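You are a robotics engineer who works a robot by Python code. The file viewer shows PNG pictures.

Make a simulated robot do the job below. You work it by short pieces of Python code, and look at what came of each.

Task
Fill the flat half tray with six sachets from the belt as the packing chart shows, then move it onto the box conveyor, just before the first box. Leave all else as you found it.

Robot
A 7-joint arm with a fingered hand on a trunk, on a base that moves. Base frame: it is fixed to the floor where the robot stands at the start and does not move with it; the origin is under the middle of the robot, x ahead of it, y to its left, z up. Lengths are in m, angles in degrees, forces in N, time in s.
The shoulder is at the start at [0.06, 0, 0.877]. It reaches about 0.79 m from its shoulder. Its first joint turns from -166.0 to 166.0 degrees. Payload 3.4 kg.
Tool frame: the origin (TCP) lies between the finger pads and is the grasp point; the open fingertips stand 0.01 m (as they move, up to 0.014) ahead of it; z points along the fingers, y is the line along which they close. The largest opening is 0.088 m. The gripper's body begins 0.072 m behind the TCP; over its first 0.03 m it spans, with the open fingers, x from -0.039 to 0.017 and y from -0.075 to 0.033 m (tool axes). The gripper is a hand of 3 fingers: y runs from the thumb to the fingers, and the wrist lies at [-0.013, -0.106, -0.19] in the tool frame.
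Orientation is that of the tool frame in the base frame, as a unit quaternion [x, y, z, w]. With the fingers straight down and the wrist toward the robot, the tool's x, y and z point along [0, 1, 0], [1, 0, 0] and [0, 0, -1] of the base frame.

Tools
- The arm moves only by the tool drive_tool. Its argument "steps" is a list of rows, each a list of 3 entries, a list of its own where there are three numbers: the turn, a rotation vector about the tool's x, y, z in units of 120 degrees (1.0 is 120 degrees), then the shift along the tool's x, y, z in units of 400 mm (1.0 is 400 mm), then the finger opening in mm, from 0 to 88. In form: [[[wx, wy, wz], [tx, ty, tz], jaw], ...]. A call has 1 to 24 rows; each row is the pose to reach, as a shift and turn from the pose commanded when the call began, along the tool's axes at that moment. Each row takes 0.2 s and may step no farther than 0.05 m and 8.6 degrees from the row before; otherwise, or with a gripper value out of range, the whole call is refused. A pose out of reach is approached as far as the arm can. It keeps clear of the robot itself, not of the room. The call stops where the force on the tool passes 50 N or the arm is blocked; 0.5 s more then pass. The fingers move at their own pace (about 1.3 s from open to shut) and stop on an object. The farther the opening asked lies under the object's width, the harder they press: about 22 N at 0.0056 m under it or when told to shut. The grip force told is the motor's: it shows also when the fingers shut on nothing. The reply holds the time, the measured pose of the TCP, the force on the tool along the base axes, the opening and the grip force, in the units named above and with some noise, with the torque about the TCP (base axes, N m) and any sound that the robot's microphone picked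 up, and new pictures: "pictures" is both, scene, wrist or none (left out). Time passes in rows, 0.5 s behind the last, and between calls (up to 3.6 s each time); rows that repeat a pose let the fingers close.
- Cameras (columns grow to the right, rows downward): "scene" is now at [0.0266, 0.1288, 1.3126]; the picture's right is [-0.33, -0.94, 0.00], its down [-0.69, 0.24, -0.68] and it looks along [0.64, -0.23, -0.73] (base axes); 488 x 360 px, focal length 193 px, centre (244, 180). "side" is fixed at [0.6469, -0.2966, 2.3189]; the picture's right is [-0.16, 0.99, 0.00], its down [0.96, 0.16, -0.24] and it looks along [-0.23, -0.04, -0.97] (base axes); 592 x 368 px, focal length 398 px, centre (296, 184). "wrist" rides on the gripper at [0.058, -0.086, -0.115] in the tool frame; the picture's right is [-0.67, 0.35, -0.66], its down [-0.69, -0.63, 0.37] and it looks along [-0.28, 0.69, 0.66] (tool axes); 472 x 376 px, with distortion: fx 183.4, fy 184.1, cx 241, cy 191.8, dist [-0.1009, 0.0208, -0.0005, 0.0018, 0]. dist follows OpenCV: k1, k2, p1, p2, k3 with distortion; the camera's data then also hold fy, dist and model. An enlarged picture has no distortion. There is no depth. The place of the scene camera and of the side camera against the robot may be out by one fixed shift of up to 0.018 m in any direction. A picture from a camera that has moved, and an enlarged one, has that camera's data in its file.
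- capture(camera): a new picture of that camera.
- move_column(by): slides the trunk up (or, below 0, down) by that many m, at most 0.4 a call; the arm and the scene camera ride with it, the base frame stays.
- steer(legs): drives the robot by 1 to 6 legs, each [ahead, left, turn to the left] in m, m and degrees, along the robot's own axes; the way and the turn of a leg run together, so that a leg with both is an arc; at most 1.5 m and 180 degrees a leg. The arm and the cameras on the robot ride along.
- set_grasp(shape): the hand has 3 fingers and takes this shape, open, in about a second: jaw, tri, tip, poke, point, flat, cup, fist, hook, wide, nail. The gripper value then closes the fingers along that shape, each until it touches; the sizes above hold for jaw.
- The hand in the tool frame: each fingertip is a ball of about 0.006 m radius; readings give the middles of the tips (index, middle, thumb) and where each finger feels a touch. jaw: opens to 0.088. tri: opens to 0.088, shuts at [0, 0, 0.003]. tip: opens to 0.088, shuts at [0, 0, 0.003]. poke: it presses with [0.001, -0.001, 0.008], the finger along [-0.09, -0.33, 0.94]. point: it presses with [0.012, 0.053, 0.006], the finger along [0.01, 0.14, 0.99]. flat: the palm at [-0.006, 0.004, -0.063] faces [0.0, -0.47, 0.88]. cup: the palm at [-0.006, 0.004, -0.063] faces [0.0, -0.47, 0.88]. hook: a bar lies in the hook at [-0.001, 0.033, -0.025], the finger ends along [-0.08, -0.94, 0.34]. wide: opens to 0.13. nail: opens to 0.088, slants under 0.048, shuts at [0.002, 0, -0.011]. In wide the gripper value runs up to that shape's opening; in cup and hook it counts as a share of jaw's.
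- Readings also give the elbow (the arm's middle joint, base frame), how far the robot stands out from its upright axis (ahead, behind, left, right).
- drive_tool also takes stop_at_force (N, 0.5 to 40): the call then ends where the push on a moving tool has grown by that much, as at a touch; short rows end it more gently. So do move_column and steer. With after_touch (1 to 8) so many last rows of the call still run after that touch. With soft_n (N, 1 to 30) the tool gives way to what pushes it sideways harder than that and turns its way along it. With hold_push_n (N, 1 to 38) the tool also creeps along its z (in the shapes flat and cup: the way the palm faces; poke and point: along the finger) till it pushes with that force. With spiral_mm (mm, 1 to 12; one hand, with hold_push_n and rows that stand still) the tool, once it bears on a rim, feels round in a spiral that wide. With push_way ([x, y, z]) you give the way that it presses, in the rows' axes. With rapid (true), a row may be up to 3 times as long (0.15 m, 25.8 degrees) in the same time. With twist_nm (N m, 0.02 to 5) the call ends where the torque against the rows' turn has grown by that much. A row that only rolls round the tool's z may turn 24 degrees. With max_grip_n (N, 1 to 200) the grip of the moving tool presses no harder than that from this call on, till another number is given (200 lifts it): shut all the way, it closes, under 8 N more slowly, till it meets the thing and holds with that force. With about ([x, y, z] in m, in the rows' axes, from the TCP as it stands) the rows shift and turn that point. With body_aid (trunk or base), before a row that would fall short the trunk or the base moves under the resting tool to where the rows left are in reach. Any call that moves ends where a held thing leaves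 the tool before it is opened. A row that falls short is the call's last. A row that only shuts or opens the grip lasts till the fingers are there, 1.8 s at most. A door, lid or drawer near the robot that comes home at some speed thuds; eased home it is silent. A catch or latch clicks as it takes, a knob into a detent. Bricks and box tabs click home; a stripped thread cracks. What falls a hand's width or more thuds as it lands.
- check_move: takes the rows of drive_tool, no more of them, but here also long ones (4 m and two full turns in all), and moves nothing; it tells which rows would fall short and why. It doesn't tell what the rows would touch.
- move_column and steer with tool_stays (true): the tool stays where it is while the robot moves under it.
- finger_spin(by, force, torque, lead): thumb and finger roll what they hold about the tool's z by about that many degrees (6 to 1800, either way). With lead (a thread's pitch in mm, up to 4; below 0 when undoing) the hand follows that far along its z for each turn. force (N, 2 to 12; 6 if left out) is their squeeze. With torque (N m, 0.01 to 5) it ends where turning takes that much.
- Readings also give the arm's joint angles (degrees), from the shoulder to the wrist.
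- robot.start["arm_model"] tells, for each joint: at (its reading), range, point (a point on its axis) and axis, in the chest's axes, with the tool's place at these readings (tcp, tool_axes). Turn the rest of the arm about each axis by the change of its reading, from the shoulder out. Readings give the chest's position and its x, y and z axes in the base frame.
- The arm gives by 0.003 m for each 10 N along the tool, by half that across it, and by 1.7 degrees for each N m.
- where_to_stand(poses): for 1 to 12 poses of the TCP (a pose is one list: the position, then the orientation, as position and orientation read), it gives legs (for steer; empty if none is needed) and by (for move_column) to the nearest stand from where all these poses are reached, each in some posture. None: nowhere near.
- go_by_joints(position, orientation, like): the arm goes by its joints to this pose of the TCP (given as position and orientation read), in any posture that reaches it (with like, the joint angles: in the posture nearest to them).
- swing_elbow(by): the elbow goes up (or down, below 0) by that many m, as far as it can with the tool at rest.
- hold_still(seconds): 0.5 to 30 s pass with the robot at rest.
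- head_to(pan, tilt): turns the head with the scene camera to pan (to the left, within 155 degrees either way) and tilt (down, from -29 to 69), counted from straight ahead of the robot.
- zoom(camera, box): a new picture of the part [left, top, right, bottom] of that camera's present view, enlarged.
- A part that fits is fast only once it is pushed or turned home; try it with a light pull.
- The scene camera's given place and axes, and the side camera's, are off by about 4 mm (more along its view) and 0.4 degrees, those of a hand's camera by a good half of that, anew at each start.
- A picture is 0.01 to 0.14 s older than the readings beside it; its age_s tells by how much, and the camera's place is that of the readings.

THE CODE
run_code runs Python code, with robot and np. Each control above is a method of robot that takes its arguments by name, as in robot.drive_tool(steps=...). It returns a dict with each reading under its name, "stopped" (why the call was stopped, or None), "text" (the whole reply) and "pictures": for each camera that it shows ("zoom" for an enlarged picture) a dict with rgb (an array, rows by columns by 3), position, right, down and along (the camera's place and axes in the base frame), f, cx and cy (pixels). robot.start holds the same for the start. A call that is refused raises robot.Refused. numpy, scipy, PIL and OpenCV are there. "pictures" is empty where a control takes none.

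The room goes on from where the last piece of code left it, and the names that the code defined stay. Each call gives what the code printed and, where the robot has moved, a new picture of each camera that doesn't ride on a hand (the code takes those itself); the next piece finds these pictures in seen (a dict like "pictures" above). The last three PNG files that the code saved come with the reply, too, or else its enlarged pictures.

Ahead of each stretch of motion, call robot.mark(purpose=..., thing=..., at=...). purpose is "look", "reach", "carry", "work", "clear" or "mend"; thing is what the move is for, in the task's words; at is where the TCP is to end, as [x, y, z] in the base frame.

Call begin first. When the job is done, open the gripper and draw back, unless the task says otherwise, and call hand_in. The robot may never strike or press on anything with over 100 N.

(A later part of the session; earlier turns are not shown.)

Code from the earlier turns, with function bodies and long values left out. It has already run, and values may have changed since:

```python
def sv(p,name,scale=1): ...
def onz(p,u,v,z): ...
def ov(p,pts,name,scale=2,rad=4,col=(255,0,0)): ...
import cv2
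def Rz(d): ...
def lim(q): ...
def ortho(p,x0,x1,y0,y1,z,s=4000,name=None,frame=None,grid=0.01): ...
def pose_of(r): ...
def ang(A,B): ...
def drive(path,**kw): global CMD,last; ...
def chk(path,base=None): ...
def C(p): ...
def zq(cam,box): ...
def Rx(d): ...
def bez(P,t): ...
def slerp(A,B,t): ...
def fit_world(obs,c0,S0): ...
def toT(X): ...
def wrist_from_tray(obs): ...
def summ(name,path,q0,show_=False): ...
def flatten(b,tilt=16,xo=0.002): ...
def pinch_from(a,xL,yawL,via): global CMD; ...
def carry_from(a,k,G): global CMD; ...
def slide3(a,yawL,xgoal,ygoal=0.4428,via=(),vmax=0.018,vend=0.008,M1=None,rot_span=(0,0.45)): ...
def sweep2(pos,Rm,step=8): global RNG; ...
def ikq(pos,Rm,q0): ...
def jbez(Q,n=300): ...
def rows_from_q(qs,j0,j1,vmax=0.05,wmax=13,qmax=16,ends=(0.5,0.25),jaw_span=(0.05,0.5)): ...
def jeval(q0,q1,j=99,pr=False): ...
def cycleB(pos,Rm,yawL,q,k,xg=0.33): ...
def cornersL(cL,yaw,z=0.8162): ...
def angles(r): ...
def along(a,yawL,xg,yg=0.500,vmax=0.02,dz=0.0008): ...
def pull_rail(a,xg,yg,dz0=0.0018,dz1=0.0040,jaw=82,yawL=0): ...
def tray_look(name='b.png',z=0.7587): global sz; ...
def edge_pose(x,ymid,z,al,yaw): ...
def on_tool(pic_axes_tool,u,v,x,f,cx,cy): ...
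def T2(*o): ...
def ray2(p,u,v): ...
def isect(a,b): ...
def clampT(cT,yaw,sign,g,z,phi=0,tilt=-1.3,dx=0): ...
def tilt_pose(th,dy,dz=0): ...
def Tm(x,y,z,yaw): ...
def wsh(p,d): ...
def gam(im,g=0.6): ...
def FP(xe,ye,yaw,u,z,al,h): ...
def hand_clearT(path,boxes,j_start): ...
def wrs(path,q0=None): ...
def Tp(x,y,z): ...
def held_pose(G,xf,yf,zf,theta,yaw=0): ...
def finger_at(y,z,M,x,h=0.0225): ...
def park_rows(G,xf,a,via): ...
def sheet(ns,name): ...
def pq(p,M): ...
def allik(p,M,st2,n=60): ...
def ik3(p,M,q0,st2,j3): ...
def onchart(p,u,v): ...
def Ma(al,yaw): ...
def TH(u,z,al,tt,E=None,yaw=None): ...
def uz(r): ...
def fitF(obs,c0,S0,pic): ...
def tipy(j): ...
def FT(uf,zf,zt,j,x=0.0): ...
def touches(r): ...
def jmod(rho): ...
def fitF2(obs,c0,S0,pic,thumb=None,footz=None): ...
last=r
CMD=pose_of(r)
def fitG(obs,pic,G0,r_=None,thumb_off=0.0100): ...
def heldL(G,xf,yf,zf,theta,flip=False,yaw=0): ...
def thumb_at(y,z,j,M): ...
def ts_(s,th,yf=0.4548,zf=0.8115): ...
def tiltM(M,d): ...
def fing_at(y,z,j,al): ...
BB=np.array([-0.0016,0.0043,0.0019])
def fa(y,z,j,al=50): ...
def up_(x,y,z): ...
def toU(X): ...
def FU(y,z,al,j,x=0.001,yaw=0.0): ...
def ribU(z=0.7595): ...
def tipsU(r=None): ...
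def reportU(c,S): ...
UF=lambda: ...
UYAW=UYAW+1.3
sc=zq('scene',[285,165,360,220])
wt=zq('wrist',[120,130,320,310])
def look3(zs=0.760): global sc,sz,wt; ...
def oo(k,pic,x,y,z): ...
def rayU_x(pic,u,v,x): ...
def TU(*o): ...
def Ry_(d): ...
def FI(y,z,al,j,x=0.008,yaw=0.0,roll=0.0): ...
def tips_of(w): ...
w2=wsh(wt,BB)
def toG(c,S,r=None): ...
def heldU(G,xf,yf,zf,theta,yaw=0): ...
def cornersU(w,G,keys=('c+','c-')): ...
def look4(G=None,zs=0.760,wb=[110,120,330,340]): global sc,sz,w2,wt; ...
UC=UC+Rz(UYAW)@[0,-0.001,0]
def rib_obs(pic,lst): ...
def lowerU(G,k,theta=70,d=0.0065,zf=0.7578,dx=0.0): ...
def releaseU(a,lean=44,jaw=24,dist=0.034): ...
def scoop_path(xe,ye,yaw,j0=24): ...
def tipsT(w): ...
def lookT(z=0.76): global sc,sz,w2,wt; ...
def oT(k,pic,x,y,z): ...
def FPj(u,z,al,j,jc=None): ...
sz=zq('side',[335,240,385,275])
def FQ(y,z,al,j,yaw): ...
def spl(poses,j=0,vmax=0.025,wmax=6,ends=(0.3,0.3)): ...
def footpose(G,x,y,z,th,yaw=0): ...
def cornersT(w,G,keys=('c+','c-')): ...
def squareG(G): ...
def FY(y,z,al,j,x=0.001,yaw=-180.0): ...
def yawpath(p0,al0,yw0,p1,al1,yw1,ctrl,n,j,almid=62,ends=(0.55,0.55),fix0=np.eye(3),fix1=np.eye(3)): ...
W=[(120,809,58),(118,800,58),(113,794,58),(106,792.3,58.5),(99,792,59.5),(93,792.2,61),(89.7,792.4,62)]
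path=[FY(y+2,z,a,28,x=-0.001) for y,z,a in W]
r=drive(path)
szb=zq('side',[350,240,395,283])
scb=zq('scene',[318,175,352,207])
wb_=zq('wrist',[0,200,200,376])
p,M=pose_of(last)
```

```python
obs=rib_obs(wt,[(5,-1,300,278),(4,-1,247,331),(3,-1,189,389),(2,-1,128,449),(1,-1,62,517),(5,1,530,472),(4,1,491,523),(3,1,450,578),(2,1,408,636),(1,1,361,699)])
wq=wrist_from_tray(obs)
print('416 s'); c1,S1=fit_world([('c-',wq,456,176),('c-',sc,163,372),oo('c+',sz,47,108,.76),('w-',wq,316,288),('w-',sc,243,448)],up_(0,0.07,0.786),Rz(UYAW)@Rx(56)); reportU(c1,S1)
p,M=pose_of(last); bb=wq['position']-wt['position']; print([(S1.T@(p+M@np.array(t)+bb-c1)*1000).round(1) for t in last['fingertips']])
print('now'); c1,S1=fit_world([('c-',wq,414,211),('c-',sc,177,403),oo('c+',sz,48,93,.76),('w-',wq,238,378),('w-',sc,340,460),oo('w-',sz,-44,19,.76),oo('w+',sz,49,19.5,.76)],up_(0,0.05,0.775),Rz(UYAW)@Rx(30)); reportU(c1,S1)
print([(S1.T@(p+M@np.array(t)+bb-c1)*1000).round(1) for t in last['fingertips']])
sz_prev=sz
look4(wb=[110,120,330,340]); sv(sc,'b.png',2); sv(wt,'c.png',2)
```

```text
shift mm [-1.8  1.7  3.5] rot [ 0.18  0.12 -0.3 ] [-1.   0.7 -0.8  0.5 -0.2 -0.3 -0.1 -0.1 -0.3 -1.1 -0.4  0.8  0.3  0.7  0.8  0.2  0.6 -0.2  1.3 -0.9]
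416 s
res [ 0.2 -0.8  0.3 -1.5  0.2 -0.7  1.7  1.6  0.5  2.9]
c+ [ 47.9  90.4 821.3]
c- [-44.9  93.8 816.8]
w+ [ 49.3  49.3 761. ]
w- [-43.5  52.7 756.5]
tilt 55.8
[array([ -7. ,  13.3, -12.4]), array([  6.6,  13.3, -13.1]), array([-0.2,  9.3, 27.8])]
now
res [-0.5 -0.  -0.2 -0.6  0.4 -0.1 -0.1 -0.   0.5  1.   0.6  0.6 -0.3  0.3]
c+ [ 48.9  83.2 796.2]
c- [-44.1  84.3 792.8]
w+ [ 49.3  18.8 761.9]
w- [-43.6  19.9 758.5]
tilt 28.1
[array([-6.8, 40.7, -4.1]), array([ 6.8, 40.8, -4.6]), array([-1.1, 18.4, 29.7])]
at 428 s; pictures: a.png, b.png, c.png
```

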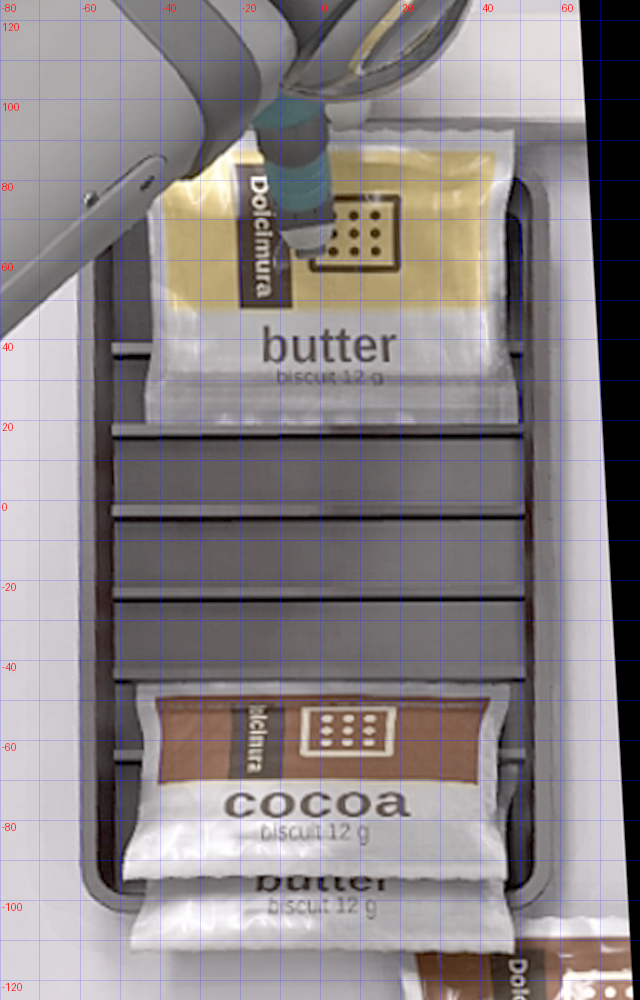

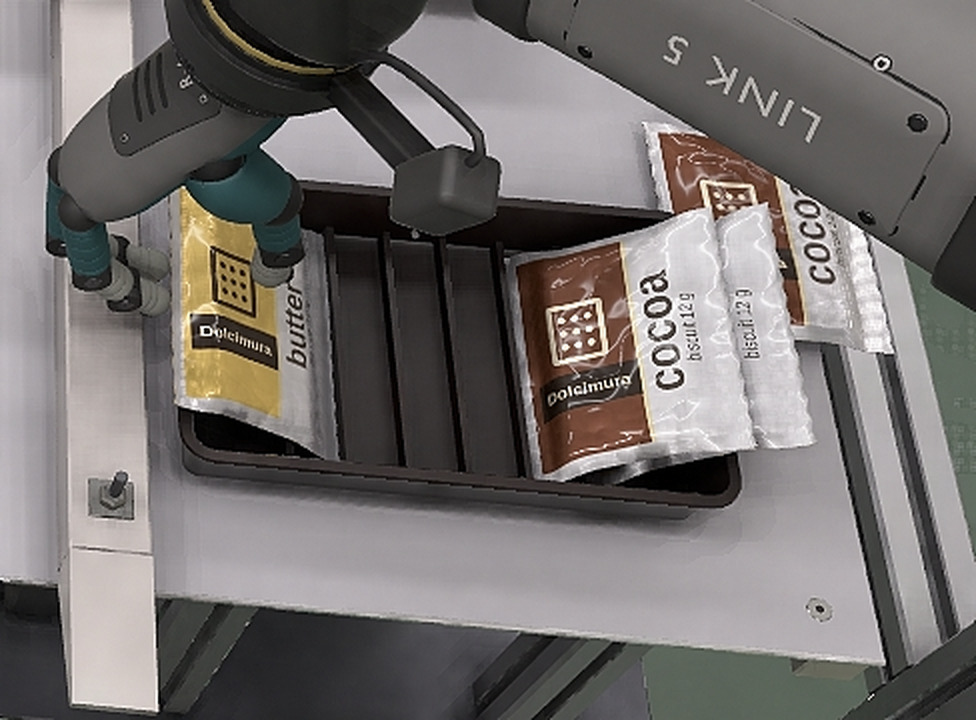

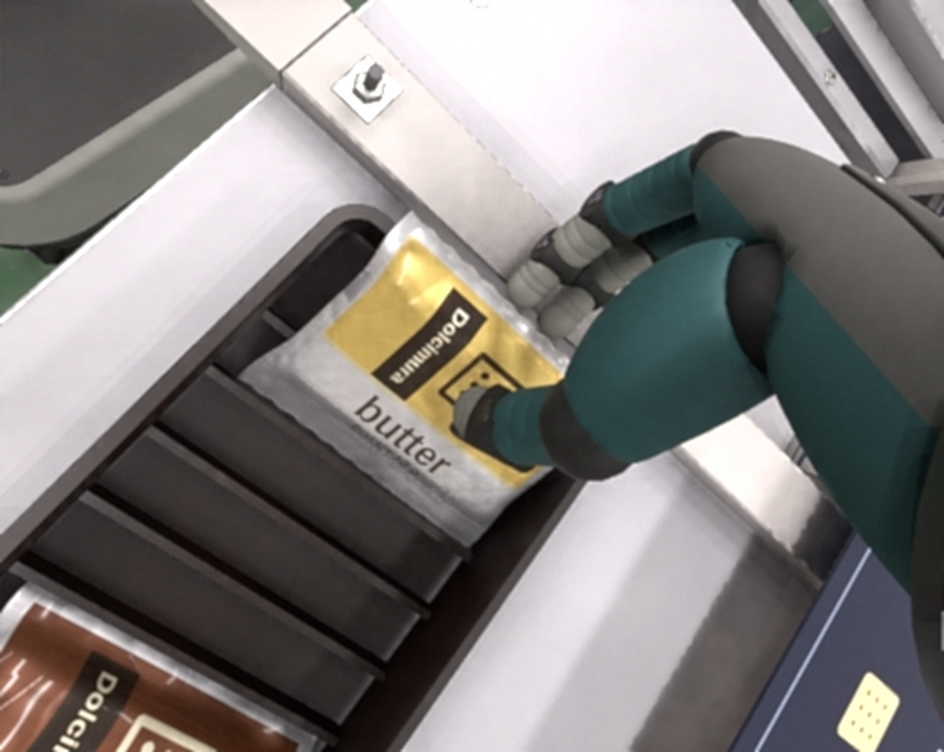

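```python
UC=UC+Rz(UYAW)@[-0.0007,-0.0133,0]; UYAW=UYAW+0.4; print(toT(UC),UYAW)
szb=zq('side',[358,238,425,283]); gam(ortho(szb,-0.07,0.07,-0.11,0.125,0.76,s=4300,frame=UF())).save('a.png')
scb=zq('scene',[287,177,319,203]); sv(scb,'b.png',2)
wb_=zq('wrist',[150,160,310,290]); sv(wb_,'c.png',2)
```

```text
[0.0104 0.0201 0.    ] 6.45
at 433 s; pictures: a.png, b.png, c.png
```

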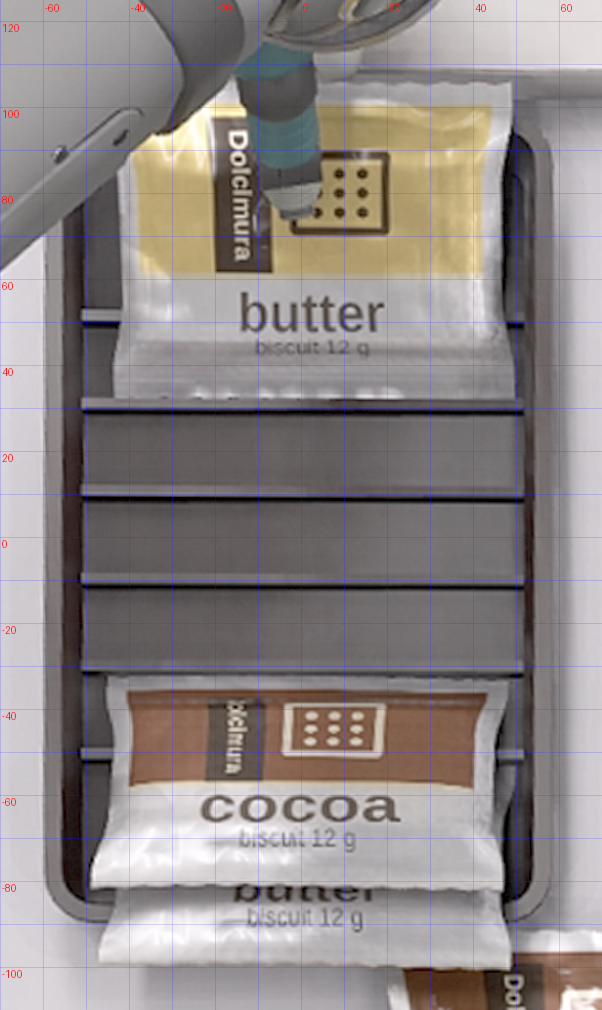

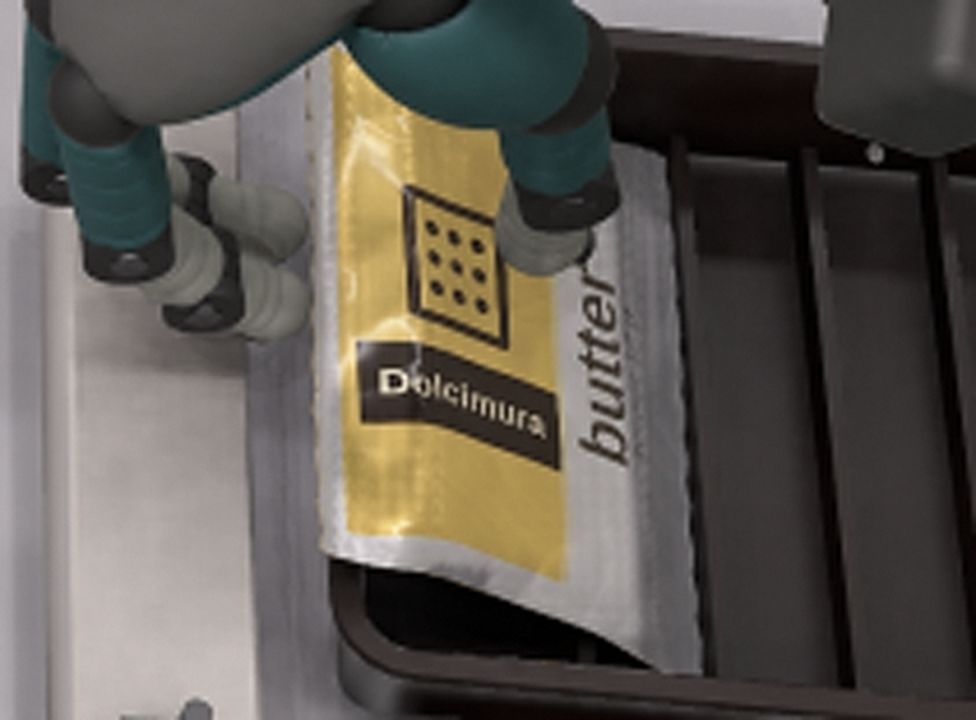

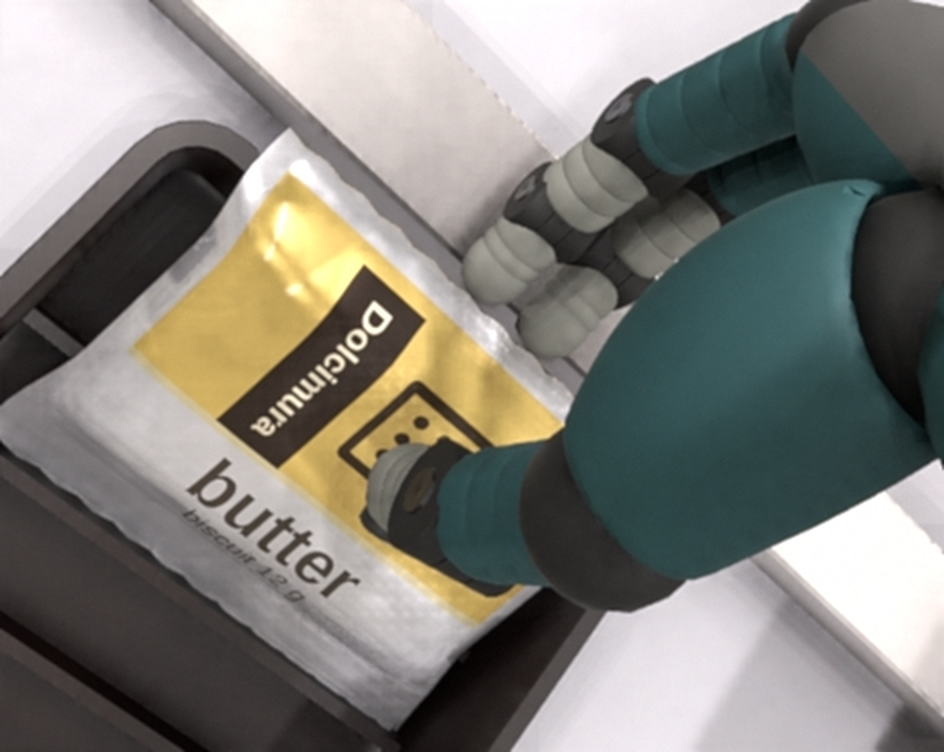

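```python
def like(pic,ref0,ref1):
    "apply to pic the camera correction that took ref0 to ref1"
    q=dict(pic); 
    for k in ('position','right','down','along'): q[k]=ref1[k]
    return q
wq2=like(wb_,wt,wq)
c1,S1=fit_world([('c-',wq2,291,126),('w+',wq2,398,733),('c-',scb,320,555),oo('c+',szb,48.7,106,.76),oo('w-',szb,-43.7,32.3,.76),oo('w+',szb,49.7,32.3,.76),('w-',wq,238,378)],up_(0,0.065,0.775),Rz(UYAW)@Rx(28)); reportU(c1,S1)
print('idx',TU((wq2,500,268),(scb,276,303)),'mid',TU((wq2,553,322),(scb,272,222)), tipsU())
print('rim corner', [toU(onz(C(scb),u/2,v/2,0.780))*1000 for u,v in ((333,580),(362,590))], 'rail',[toU(onz(C(scb),u/2,v/2,0.776))*1000 for u,v in ((250,500),(73,500))])
```

```text
res [-0.6  0.3 -1.9  0.3 -0.2 -0.5  1.1 -0.2  0.3  1.2  0.6  0.5 -0.3 -0.3]
c+ [ 49.3  97.6 793.5]
c- [-43.7  98.  790.5]
w+ [ 50.1  32.9 759.8]
w- [-42.8  33.3 756.8]
tilt 27.6
idx [ -4.7 104.  795.4] mid [  8.9 103.8 795.4] [array([ -2.4, 105.4, 791. ]), array([ 11.2, 105.4, 791.2]), array([  2. ,  69.7, 810.5])]
rim corner [array([-42.5771,  93.5227, 780.    ]), array([-43.816 ,  89.3514, 780.    ])] rail [array([-28.2196, 104.2557, 776.    ]), array([-30.8038, 130.5861, 776.    ])]
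at 433 s; pictures: none, as the robot has not moved
```

```python
W=[(106.3,792.5,62,28),(105.8,787.5,62,28),(103,785.3,62,28),(100,785.8,62,28),(96.5,789,62,28),(92,792.5,63,28),(86,797.3,65,28),(78,803.5,68,28),(69.5,807.5,71,24),(64.3,806,73,24),(62.3,801.5,74,20),(61.8,799.3,74,15)]
path=[FY(y+1.6,z-1.5,a,j,x=0.0) for y,z,a,j in W]
h_=FY(61.8+1.6,799.3-1.5,74,11,x=0.0)
path+=[(h_[0],h_[1],0)]*2+[(h_[0]+Rz(UYAW)@[0,0.3*d,d],h_[1],0) for d in (0.002,0.007,0.013)]
print(chk(path)); summ('p',path,last['joint angles'])
robot.mark(purpose='mend',thing='butter sachet for place 3',at=h_[0].tolist())
r=drive(path,max_grip_n=4)
print(tipsU(),touches(r),(np.array(r['position'])-CMD[0])*1000)
look4(wb=[110,120,330,340])
```

```text
every row is in reach
fingertips at the last pose, as now bent (base frame): [[0.509, 0.087, 0.805], [0.523, 0.089, 0.805], [0.518, 0.048, 0.816]]
p 17 end [ 64.  89.  84. 103. 108. -74. 119.] lim 27 err 0.0000 pole 0.251 self 0.092 dq 4
{'time_s': 441.1, 'position': [0.5155, 0.0695, 0.8125], 'orientation': [-0.056, 0.988, -0.142, 0.008], 'ft_force': [0.7, 0.6, 0.9], 'gripper_width': 0.0089, 'grasp_force': 3.9, 'joint angles': [63.7, 90.1, 84.1, 102.7, 106.7, -73.6, 119.1], 'stopped': None}
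[array([ -6.4,  64.5, 809.3]), array([  7.9,  65.6, 808.4]), array([ -1. ,  46.4, 815.6])] [[0.005, 0.0038, 0.0039], [-0.0094, 0.0055, 0.0038], [-0.0003, -0.0052, 0.0027]] [ 0.8439  0.3824 -2.5087]
at 441 s; pictures: scene, side, a.png, b.png, c.png
```

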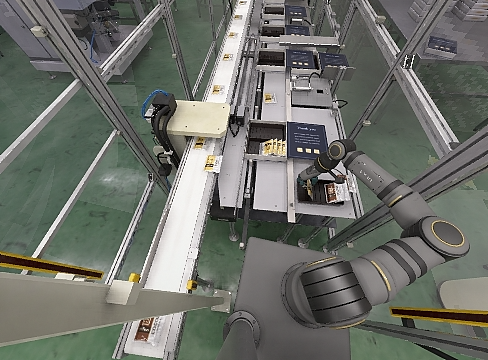

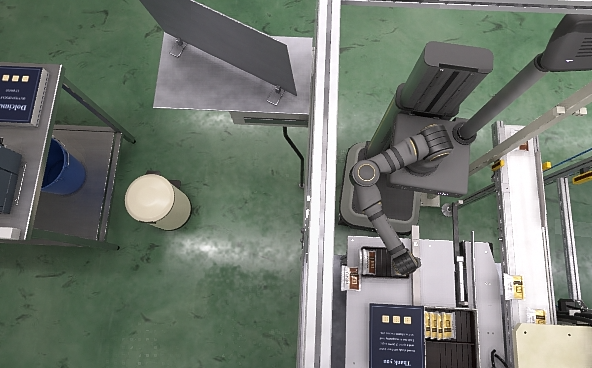

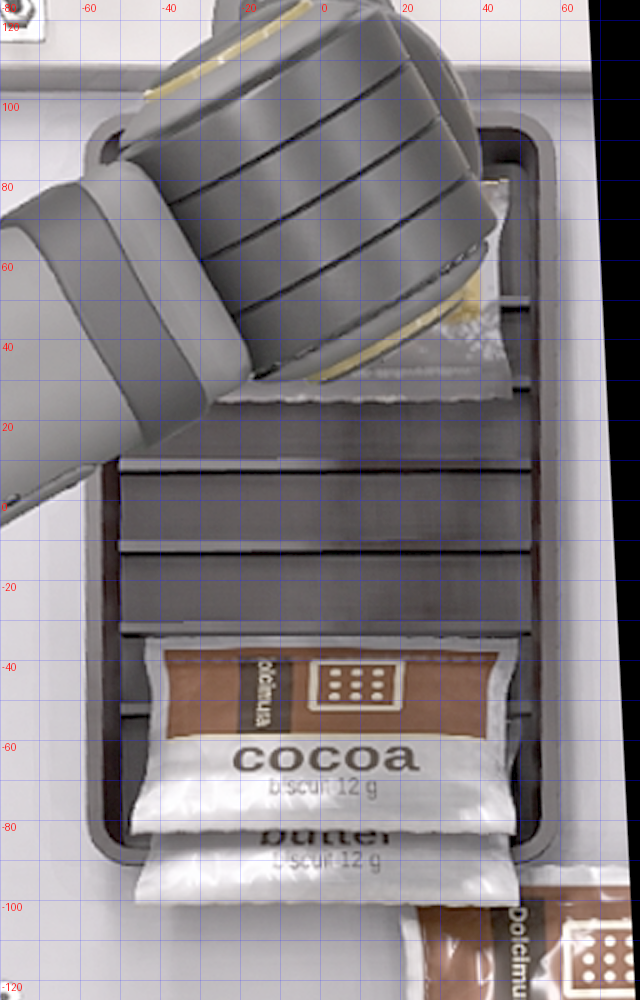

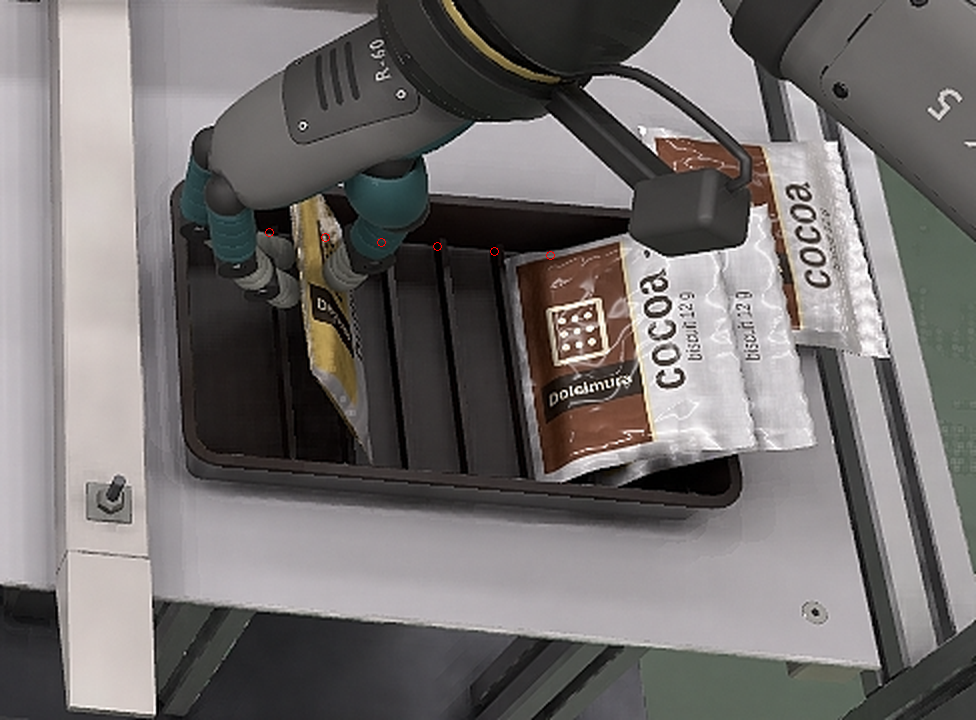

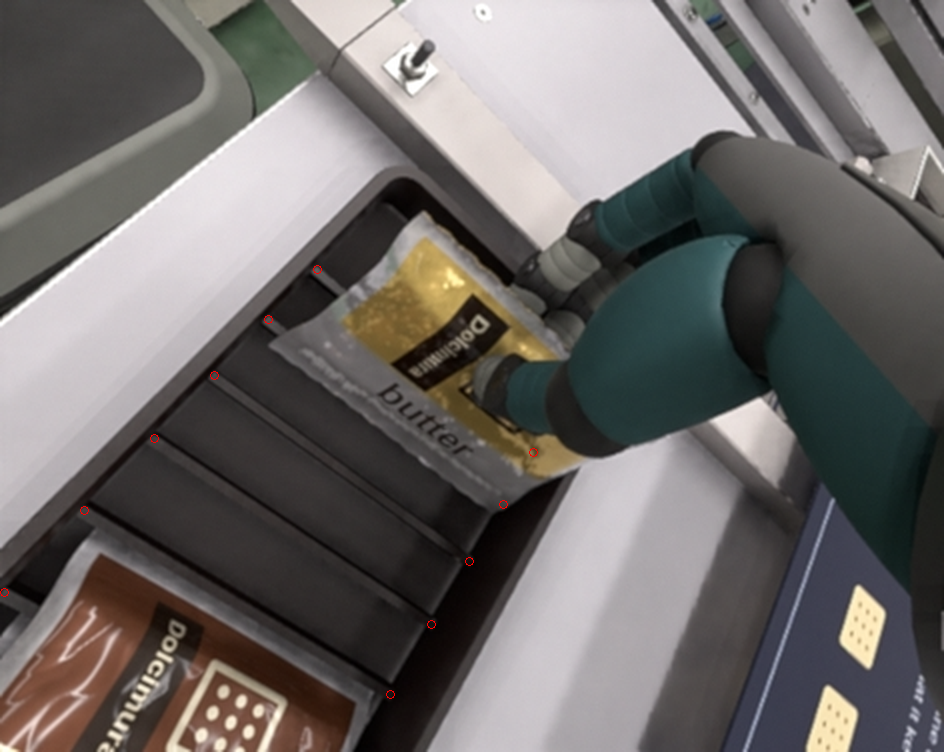

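```python
ob=[oo('c-',sz,47.7,26,.76),oo('w-',sz,47,80,.76),('c+',sc,372,463),('w+',sc,310,367)]
UC=UC+Rz(UYAW)@[0.0009,-0.0019,0]; UYAW=UYAW-0.1
obs=rib_obs(wt,[(5,-1,317,271),(4,-1,268,321),(3,-1,214,377),(2,-1,153,440),(1,-1,84,512),(3,1,468,561),(2,1,430,623),(1,1,388,690)])
wq=wrist_from_tray(obs); bb=wq['position']-wt['position']
c,S=fit_world(ob+[('c+',wq,269,346),('c-',wq,492,513),('w+',wq,426,210)],up_(0,0.047,0.80),Rz(UYAW+180)@Rx(-60)); reportU(c,S)
p,M=pose_of(last); G=(M.T@(c-p-bb),M.T@S); print((G[0]*1000).round(1),np.degrees(np.arctan2(G[1][1,1],G[1][2,1])),G[1][:,0])
print([(G[1].T@(np.array(t)-G[0])*1000).round(1) for t in last['fingertips']])
```

```text
shift mm [-2.3  3.1  5.4] rot [-0.23  0.16 -0.04] [-1.2  0.6 -0.6  0.3 -0.4 -0.1  0.3 -0.8  0.7 -1.5 -0.3  0.4  0.4  0.2  0.8  1.2]
res [-0.1 -0.   0.5 -0.   0.5  0.8  0.4  0.6  0.7 -0.4  0.1  0.3  0.7  0.6]
c+ [-46.1  26.1 766.7]
c- [ 46.8  26.7 765.1]
w+ [-45.4  64.1 828.9]
w- [ 47.6  64.7 827.4]
tilt 58.6
[-3.7 -6.1 23.6] -15.06498622243845 [ 0.9999 -0.0085 -0.0145]
[array([  9.1, -23.7,  -8.8]), array([ -5.2, -23.7, -10.1]), array([  3.9, -19.7,  10. ])]
at 441 s; pictures: none, as the robot has not moved
```

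```python
wt_a=wt; wt=zq('wrist',[110,120,330,340])
a_=cv2.cvtColor(wt_a['rgb'],cv2.COLOR_RGB2GRAY).astype('f4'); b_=cv2.cvtColor(wt['rgb'],cv2.COLOR_RGB2GRAY).astype('f4')
def shift_(a_,b_,u0,v0,u1,v1):
    A=a_[v0:v1,u0:u1]; B=b_[v0:v1,u0:u1]; w=cv2.createHanningWindow(A.shape[::-1],cv2.CV_32F); return np.round(cv2.phaseCorrelate(A.copy(),B.copy(),w)[0],2)
print('sachet',shift_(a_,b_,170,130,250,230),'tray',shift_(a_,b_,40,170,140,280),'cocoa',shift_(a_,b_,30,290,150,370))
sv(wt,'c.png',2)
```

```text
sachet [0.09 0.  ] tray [ 0.05 -0.05] cocoa [ 0.01 -0.02]
at 441 s; pictures: c.png
```

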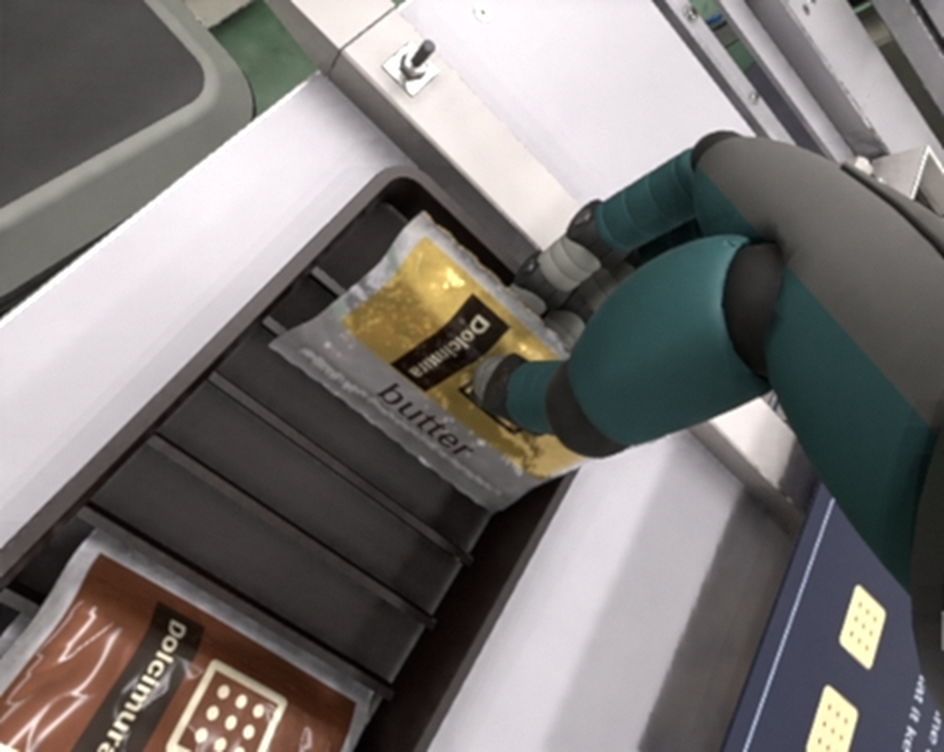

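```python
f0=toU(c+S@np.array([0,0.0365,0])); th0=58.6; print(f0)
start=heldU(G,*f0,th0,-180); print((start[0]-CMD[0])*1000,ang(start[1],CMD[1]))
dp=CMD[0]-start[0]; dR=CMD[1]@start[1].T
steps=np.array([0.8,3.5,7]+[8.25]*19+[5.5,2.5]); yw=-180+np.cumsum(steps); print(yw[-1])
path=[]
for i,y_ in enumerate(yw):
    t=(i+1)/24; s_=3*t*t-2*t**3
    z=np.interp(i,[0,1,2,3,5,12,20,23],[0.773,0.785,0.794,0.799,0.802,0.803,0.799,0.793])
    th=th0+(69-th0)*s_
    # keep the pinch point on a straight line; the foot swings round it
    piv=np.array([0.0,0.052+(-0.036-0.052)*s_]); a=np.radians(y_); off=0.052*np.cos(np.radians(th))*np.array([-np.sin(a),np.cos(a)])
    w=heldU(G,piv[0]+off[0],piv[1]+off[1],z,th,y_); k=max(0,1-(i+1)/6)
    path.append((w[0]+dp*k,slerp(np.eye(3),dR,k)@w[1],0))
print([round(float(ang(a[1],b[1])),1) for a,b in zip([CMD]+path,path)])
for w in path[:6]+path[6::3]+path[-1:]: print(cornersU(w,G))
print(chk(path)); summ('p',path,last['joint angles']); qs=wrs(path)
```

```text
[0.0003 0.0264 0.7659]
[-0.5026 -0.9216  0.9664] 1.0480205837805376
-3.9499999999999886
[0.8, 3.4, 6.9, 8.2, 8.2, 8.2, 8.3, 8.3, 8.3, 8.3, 8.3, 8.3, 8.3, 8.3, 8.3, 8.3, 8.3, 8.3, 8.3, 8.3, 8.3, 8.3, 5.5, 2.5]
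[array([-46.2,  24.6, 772.6]), array([ 46.8,  26.4, 771.4])]
[array([-44.4,  20.5, 784.7]), array([ 48.3,  27.9, 783.7])]
[array([-40.4,  13.4, 793.7]), array([ 50.8,  31.9, 793. ])]
[array([-35. ,   5.3, 798.8]), array([ 52.6,  36.6, 798.3])]
[array([-28.9,  -2.5, 800.4]), array([ 53.3,  40.9, 800.2])]
[array([-22.4, -10. , 802. ]), array([ 52.8,  44.7, 802. ])]
[array([-15.5, -16.8, 802.1]), array([ 51. ,  48.2, 802.1])]
[array([  5.8, -33.1, 802.6]), array([ 39. ,  53.7, 802.6])]
[array([ 25.5, -42.4, 803. ]), array([ 19.3,  50.4, 803. ])]
[array([ 40.6, -44. , 801.5]), array([ -3.9,  37.6, 801.5])]
[array([ 49. , -38.2, 800. ]), array([-25.6,  17.4, 800. ])]
[array([ 49.4, -25.5, 797. ]), array([-41.6,  -6.2, 797. ])]
[array([ 47.7, -20.6, 793. ]), array([-45.1, -14.2, 793. ])]
every row is in reach
fingertips at the last pose, as now bent (base frame): [[0.538, -0.036, 0.843], [0.524, -0.036, 0.843], [0.533, -0.016, 0.846]]
p 24 end [  61.   78.   81.  108.   77. -100.  -47.] lim 2 err 0.0000 pole 0.250 self 0.119 dq 8
min wrist y 0.016, elbow y -0.147
at 441 s; pictures: scene, side
```

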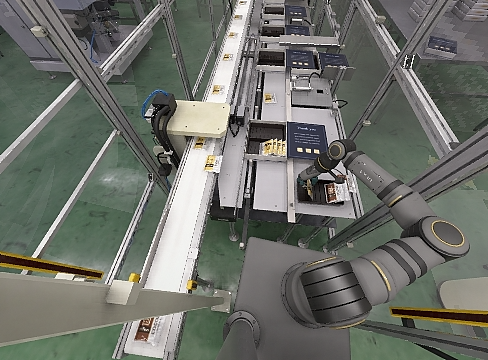

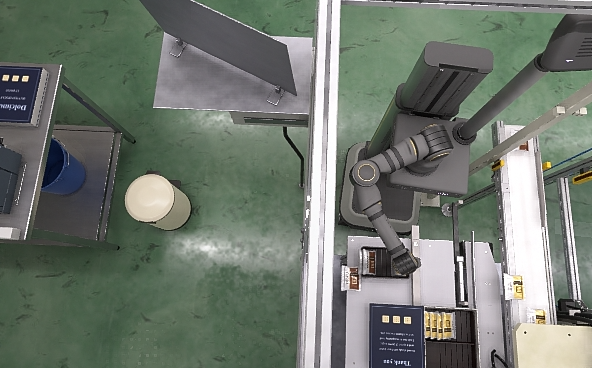

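```python
path=[]
for i,y_ in enumerate(yw):
    t=(i+1)/24; s_=3*t*t-2*t**3
    z=np.interp(i,[0,1,2,3,5,12,20,23],[0.773,0.785,0.794,0.799,0.803,0.805,0.800,0.793])
    th=bez([np.array([th0]),np.array([50.]),np.array([46.]),np.array([65.])],t)[0]
    piv=np.array([0.0,0.052+(-0.039-0.052)*s_]); a=np.radians(y_); off=0.052*np.cos(np.radians(th))*np.array([-np.sin(a),np.cos(a)])
    w=heldU(G,piv[0]+off[0],piv[1]+off[1],z,th,y_); k=max(0,1-(i+1)/6)
    path.append((w[0]+dp*k,slerp(np.eye(3),dR,k)@w[1],0))
st_=[round(float(ang(a[1],b[1])),1) for a,b in zip([CMD]+path,path)]; print(st_)
print(min(min(x[1] for x in cornersU(w,G)) for w in path))
print(chk(path)); qs=summ('p',path,last['joint angles'])
if max(st_)<8.6 and min(lim(q).min() for q in qs)>6:
    robot.mark(purpose='carry',thing='butter sachet to place 3 in the tray',at=path[-1][0].tolist())
    r=drive(path,max_grip_n=4); print(touches(r)); look4(G)
```

```text
[1.3, 3.6, 7.0, 8.3, 8.2, 8.2, 8.3, 8.3, 8.3, 8.3, 8.3, 8.3, 8.3, 8.3, 8.3, 8.3, 8.3, 8.3, 8.3, 8.4, 8.4, 8.4, 5.9, 3.4]
-43.5
every row is in reach
fingertips at the last pose, as now bent (base frame): [[0.539, -0.039, 0.84], [0.525, -0.04, 0.841], [0.533, -0.02, 0.845]]
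p 24 end [ 63.  78.  81. 107.  79. -97. -49.] lim 14 err 0.0000 pole 0.250 self 0.118 dq 9
{'time_s': 446.6, 'position': [0.5333, -0.0319, 0.8451], 'orientation': [0.996, 0.016, -0.007, -0.086], 'ft_force': [0.1, -0.4, -1.2], 'gripper_width': 0.0089, 'grasp_force': 3.7, 'joint angles': [62.6, 75.3, 79.3, 107.2, 81.1, -94.1, -48.4], 'stopped': None}
[[0.005, 0.0045, 0.0032], [-0.0086, 0.0035, 0.0029], [-0.0001, -0.0053, 0.0029]]
at 447 s; pictures: scene, side, a.png, b.png, c.png
```

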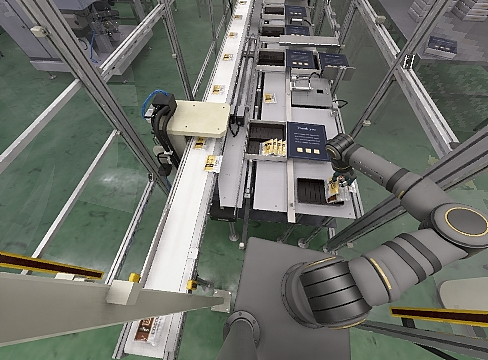

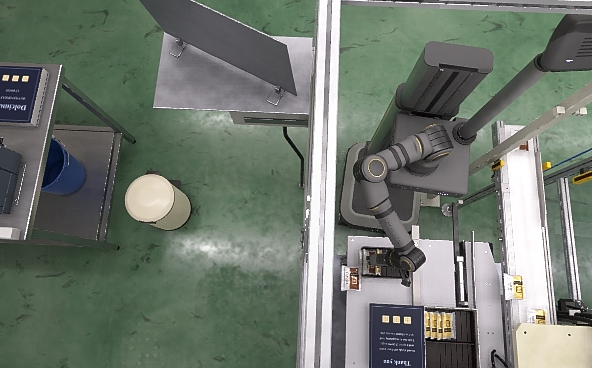

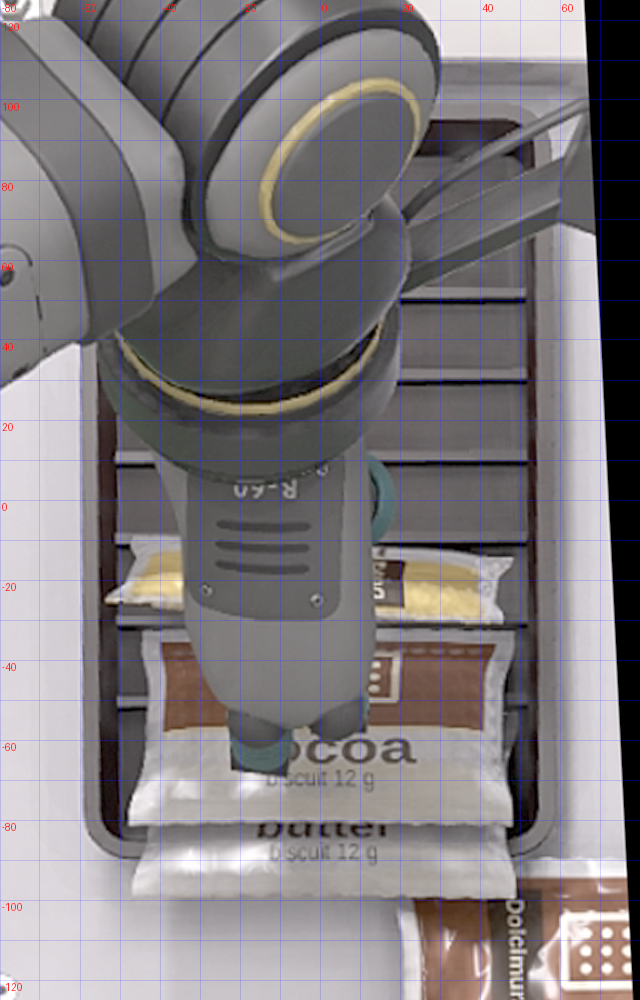

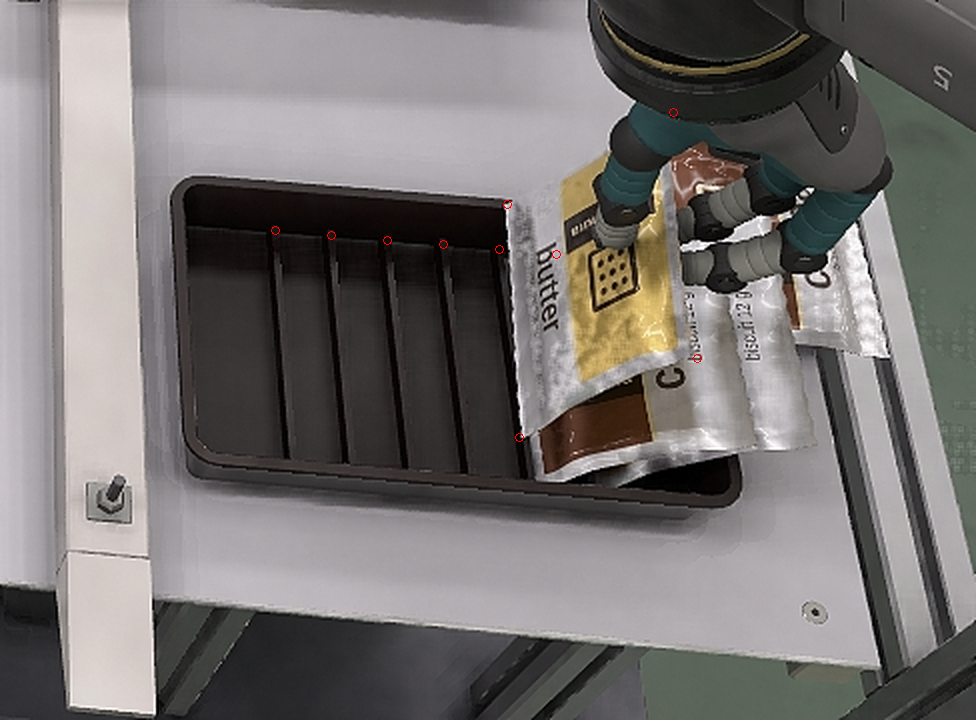

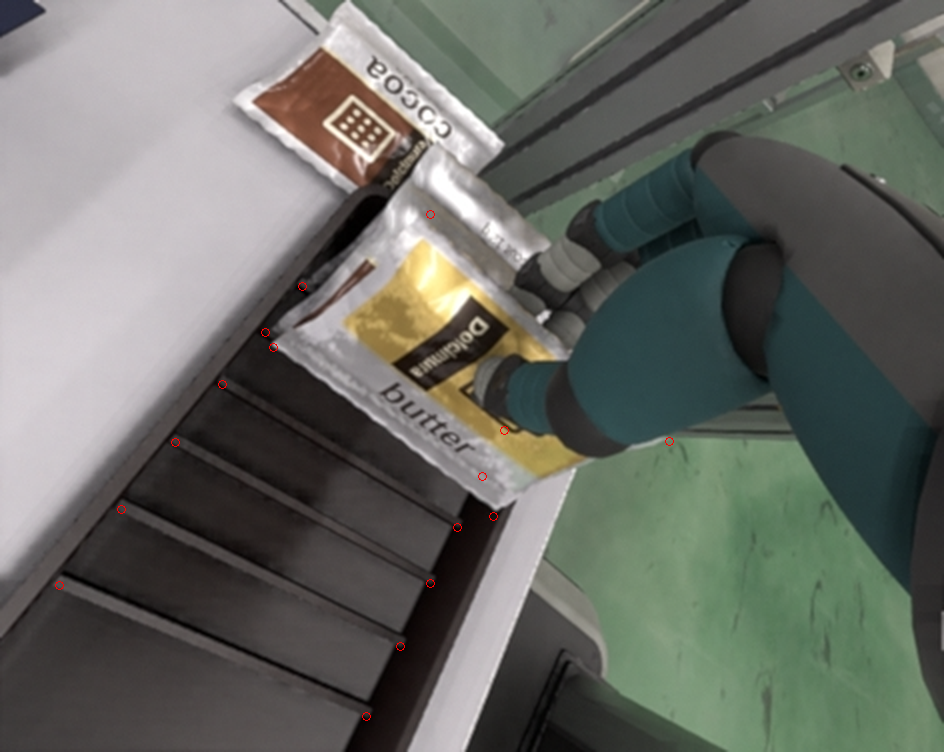

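```python
ob=[oo('c+',sz,48.7,-14,.76),oo('c-',sz,-46.7,-9,.76),oo('w-',sz,-54,-25.7,.76),oo('w+',sz,46,-30.7,.76),('c+',sc,506,199),('c-',sc,522,438),('w-',sc,692,356)]
c,S=fit_world(ob+[('c+',w2,273,347),('c-',w2,498,510)],up_(0,-0.033,0.826),Rz(UYAW-4)@Rx(-65)); reportU(c,S); G=toG(c,S)
path,plc=lowerU(G,2,theta=67,zf=0.7588)
robot.mark(purpose='carry',thing='butter sachet into place 3',at=plc[0].tolist())
r=drive(path+[(plc[0],plc[1],0)])
p,M=pose_of(r); print('foot',cornersU((p,M),G), touches(r))
look4(G)
```

```text
res [-0.3 -0.  -0.5  0.6  0.5 -0.3  0.4 -1.2  0.1  1.2  0.5 -0.5  1.2 -0.7 -0.7  0.  -1.1  0.8]
c+ [ 49.4 -20.9 792.6]
c- [-43.4 -16.  791.9]
w+ [ 47.4 -49.3 859.8]
w- [-45.4 -44.5 859.1]
tilt 67.0
G [-3.  -7.  22.7] angle -13.1 x axis [ 0.999 -0.028 -0.015]
[array([ 47.6, -18.7, 789.7]), array([-45.4, -16.3, 789.6])]
[array([ 46.8, -17.7, 784.2]), array([-46.2, -17.3, 784.2])]
[array([ 46.6, -17.4, 777.9]), array([-46.4, -17.4, 777.9])]
[array([ 46.5, -17.4, 771.5]), array([-46.5, -17.4, 771.5])]
[array([ 46.5, -17.4, 765.2]), array([-46.5, -17.4, 765.2])]
[array([ 46.5, -17.4, 760.7]), array([-46.5, -17.4, 760.7])]
[array([ 46.5, -17.4, 758.8]), array([-46.5, -17.4, 758.8])]
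{'time_s': 448.4, 'position': [0.5321, -0.0311, 0.8113], 'orientation': [0.996, 0.041, -0.013, -0.084], 'ft_force': [-0.4, -0.4, -0.4], 'gripper_width': 0.0089, 'grasp_force': 4.4, 'joint angles': [61.6, 77.4, 74.5, 107.3, 77.4, -90.0, -49.0], 'stopped': None}
foot [array([ 46.7, -17.9, 758.4]), array([-46.3, -17.7, 758.4])] [[0.0048, 0.0033, 0.0042], [-0.0091, 0.0033, 0.0037], [-0.0003, -0.006, 0.0032]]
at 448 s; pictures: scene, side, a.png, b.png, c.png
```

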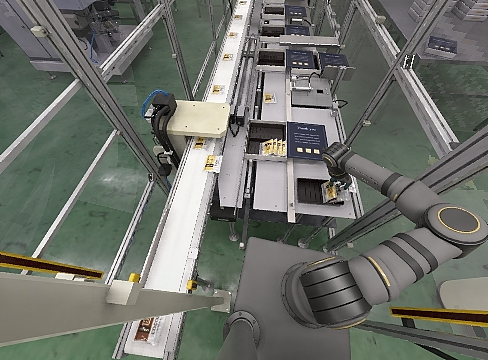

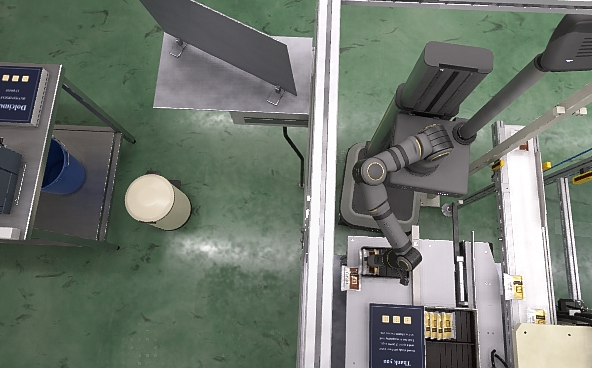

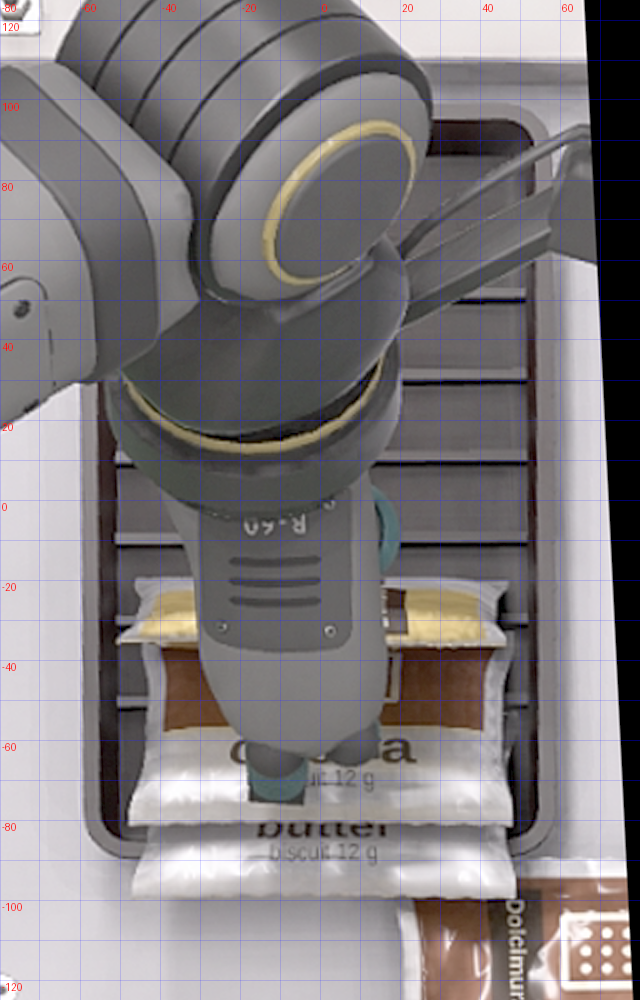

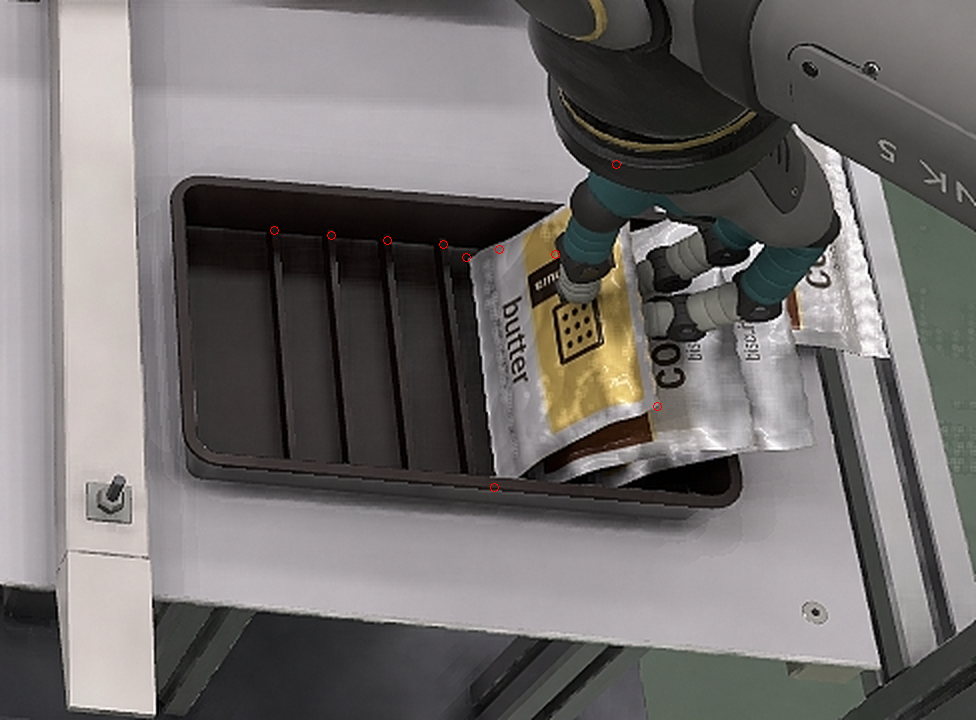

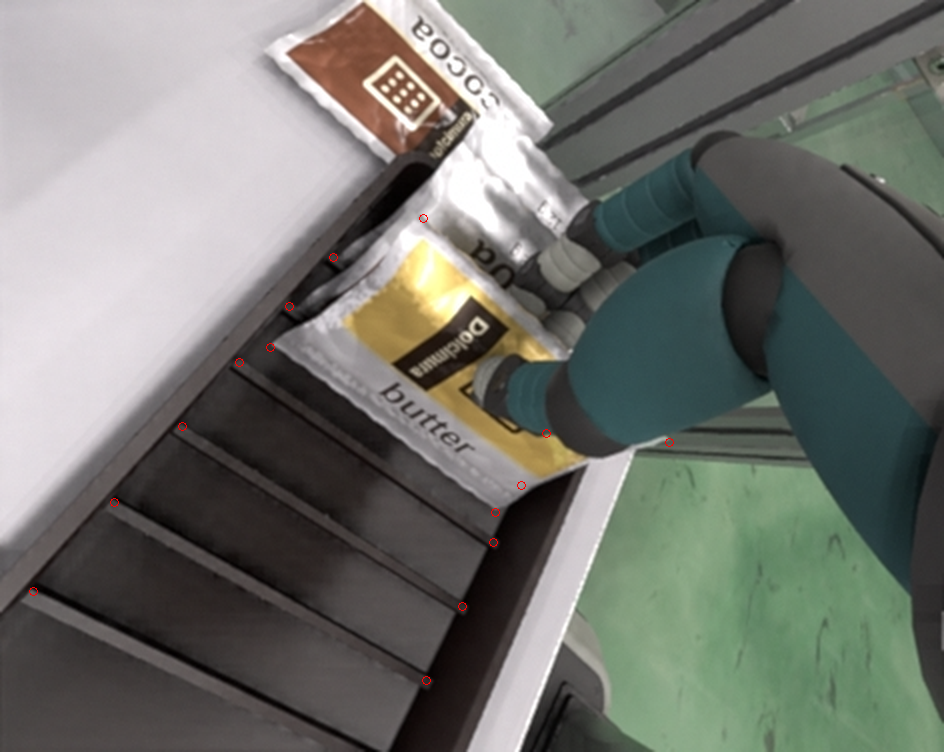

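```python
a=(CMD[0]+Rz(UYAW)@[0,0.002,-0.0005],CMD[1])
path=releaseU(a,lean=38,jaw=22,dist=0.024)
robot.mark(purpose='clear',thing='butter sachet in place 3',at=path[-1][0].tolist())
r=drive(path)
print(touches(r),tipsU())
look4()
```

```text
{'time_s': 449.9, 'position': [0.5342, -0.0484, 0.8246], 'orientation': [0.995, 0.041, -0.012, -0.085], 'ft_force': [0.2, 0.5, -0.1], 'gripper_width': 0.0212, 'grasp_force': 0.0, 'joint angles': [64.2, 76.1, 76.3, 106.8, 78.3, -90.3, -52.4], 'stopped': None}
[None, None, None] [array([  8.5, -76. , 821.1]), array([ -6.7, -75.5, 820.3]), array([  3.9, -43.2, 827.8])]
at 450 s; pictures: scene, side, a.png, b.png, c.png
```

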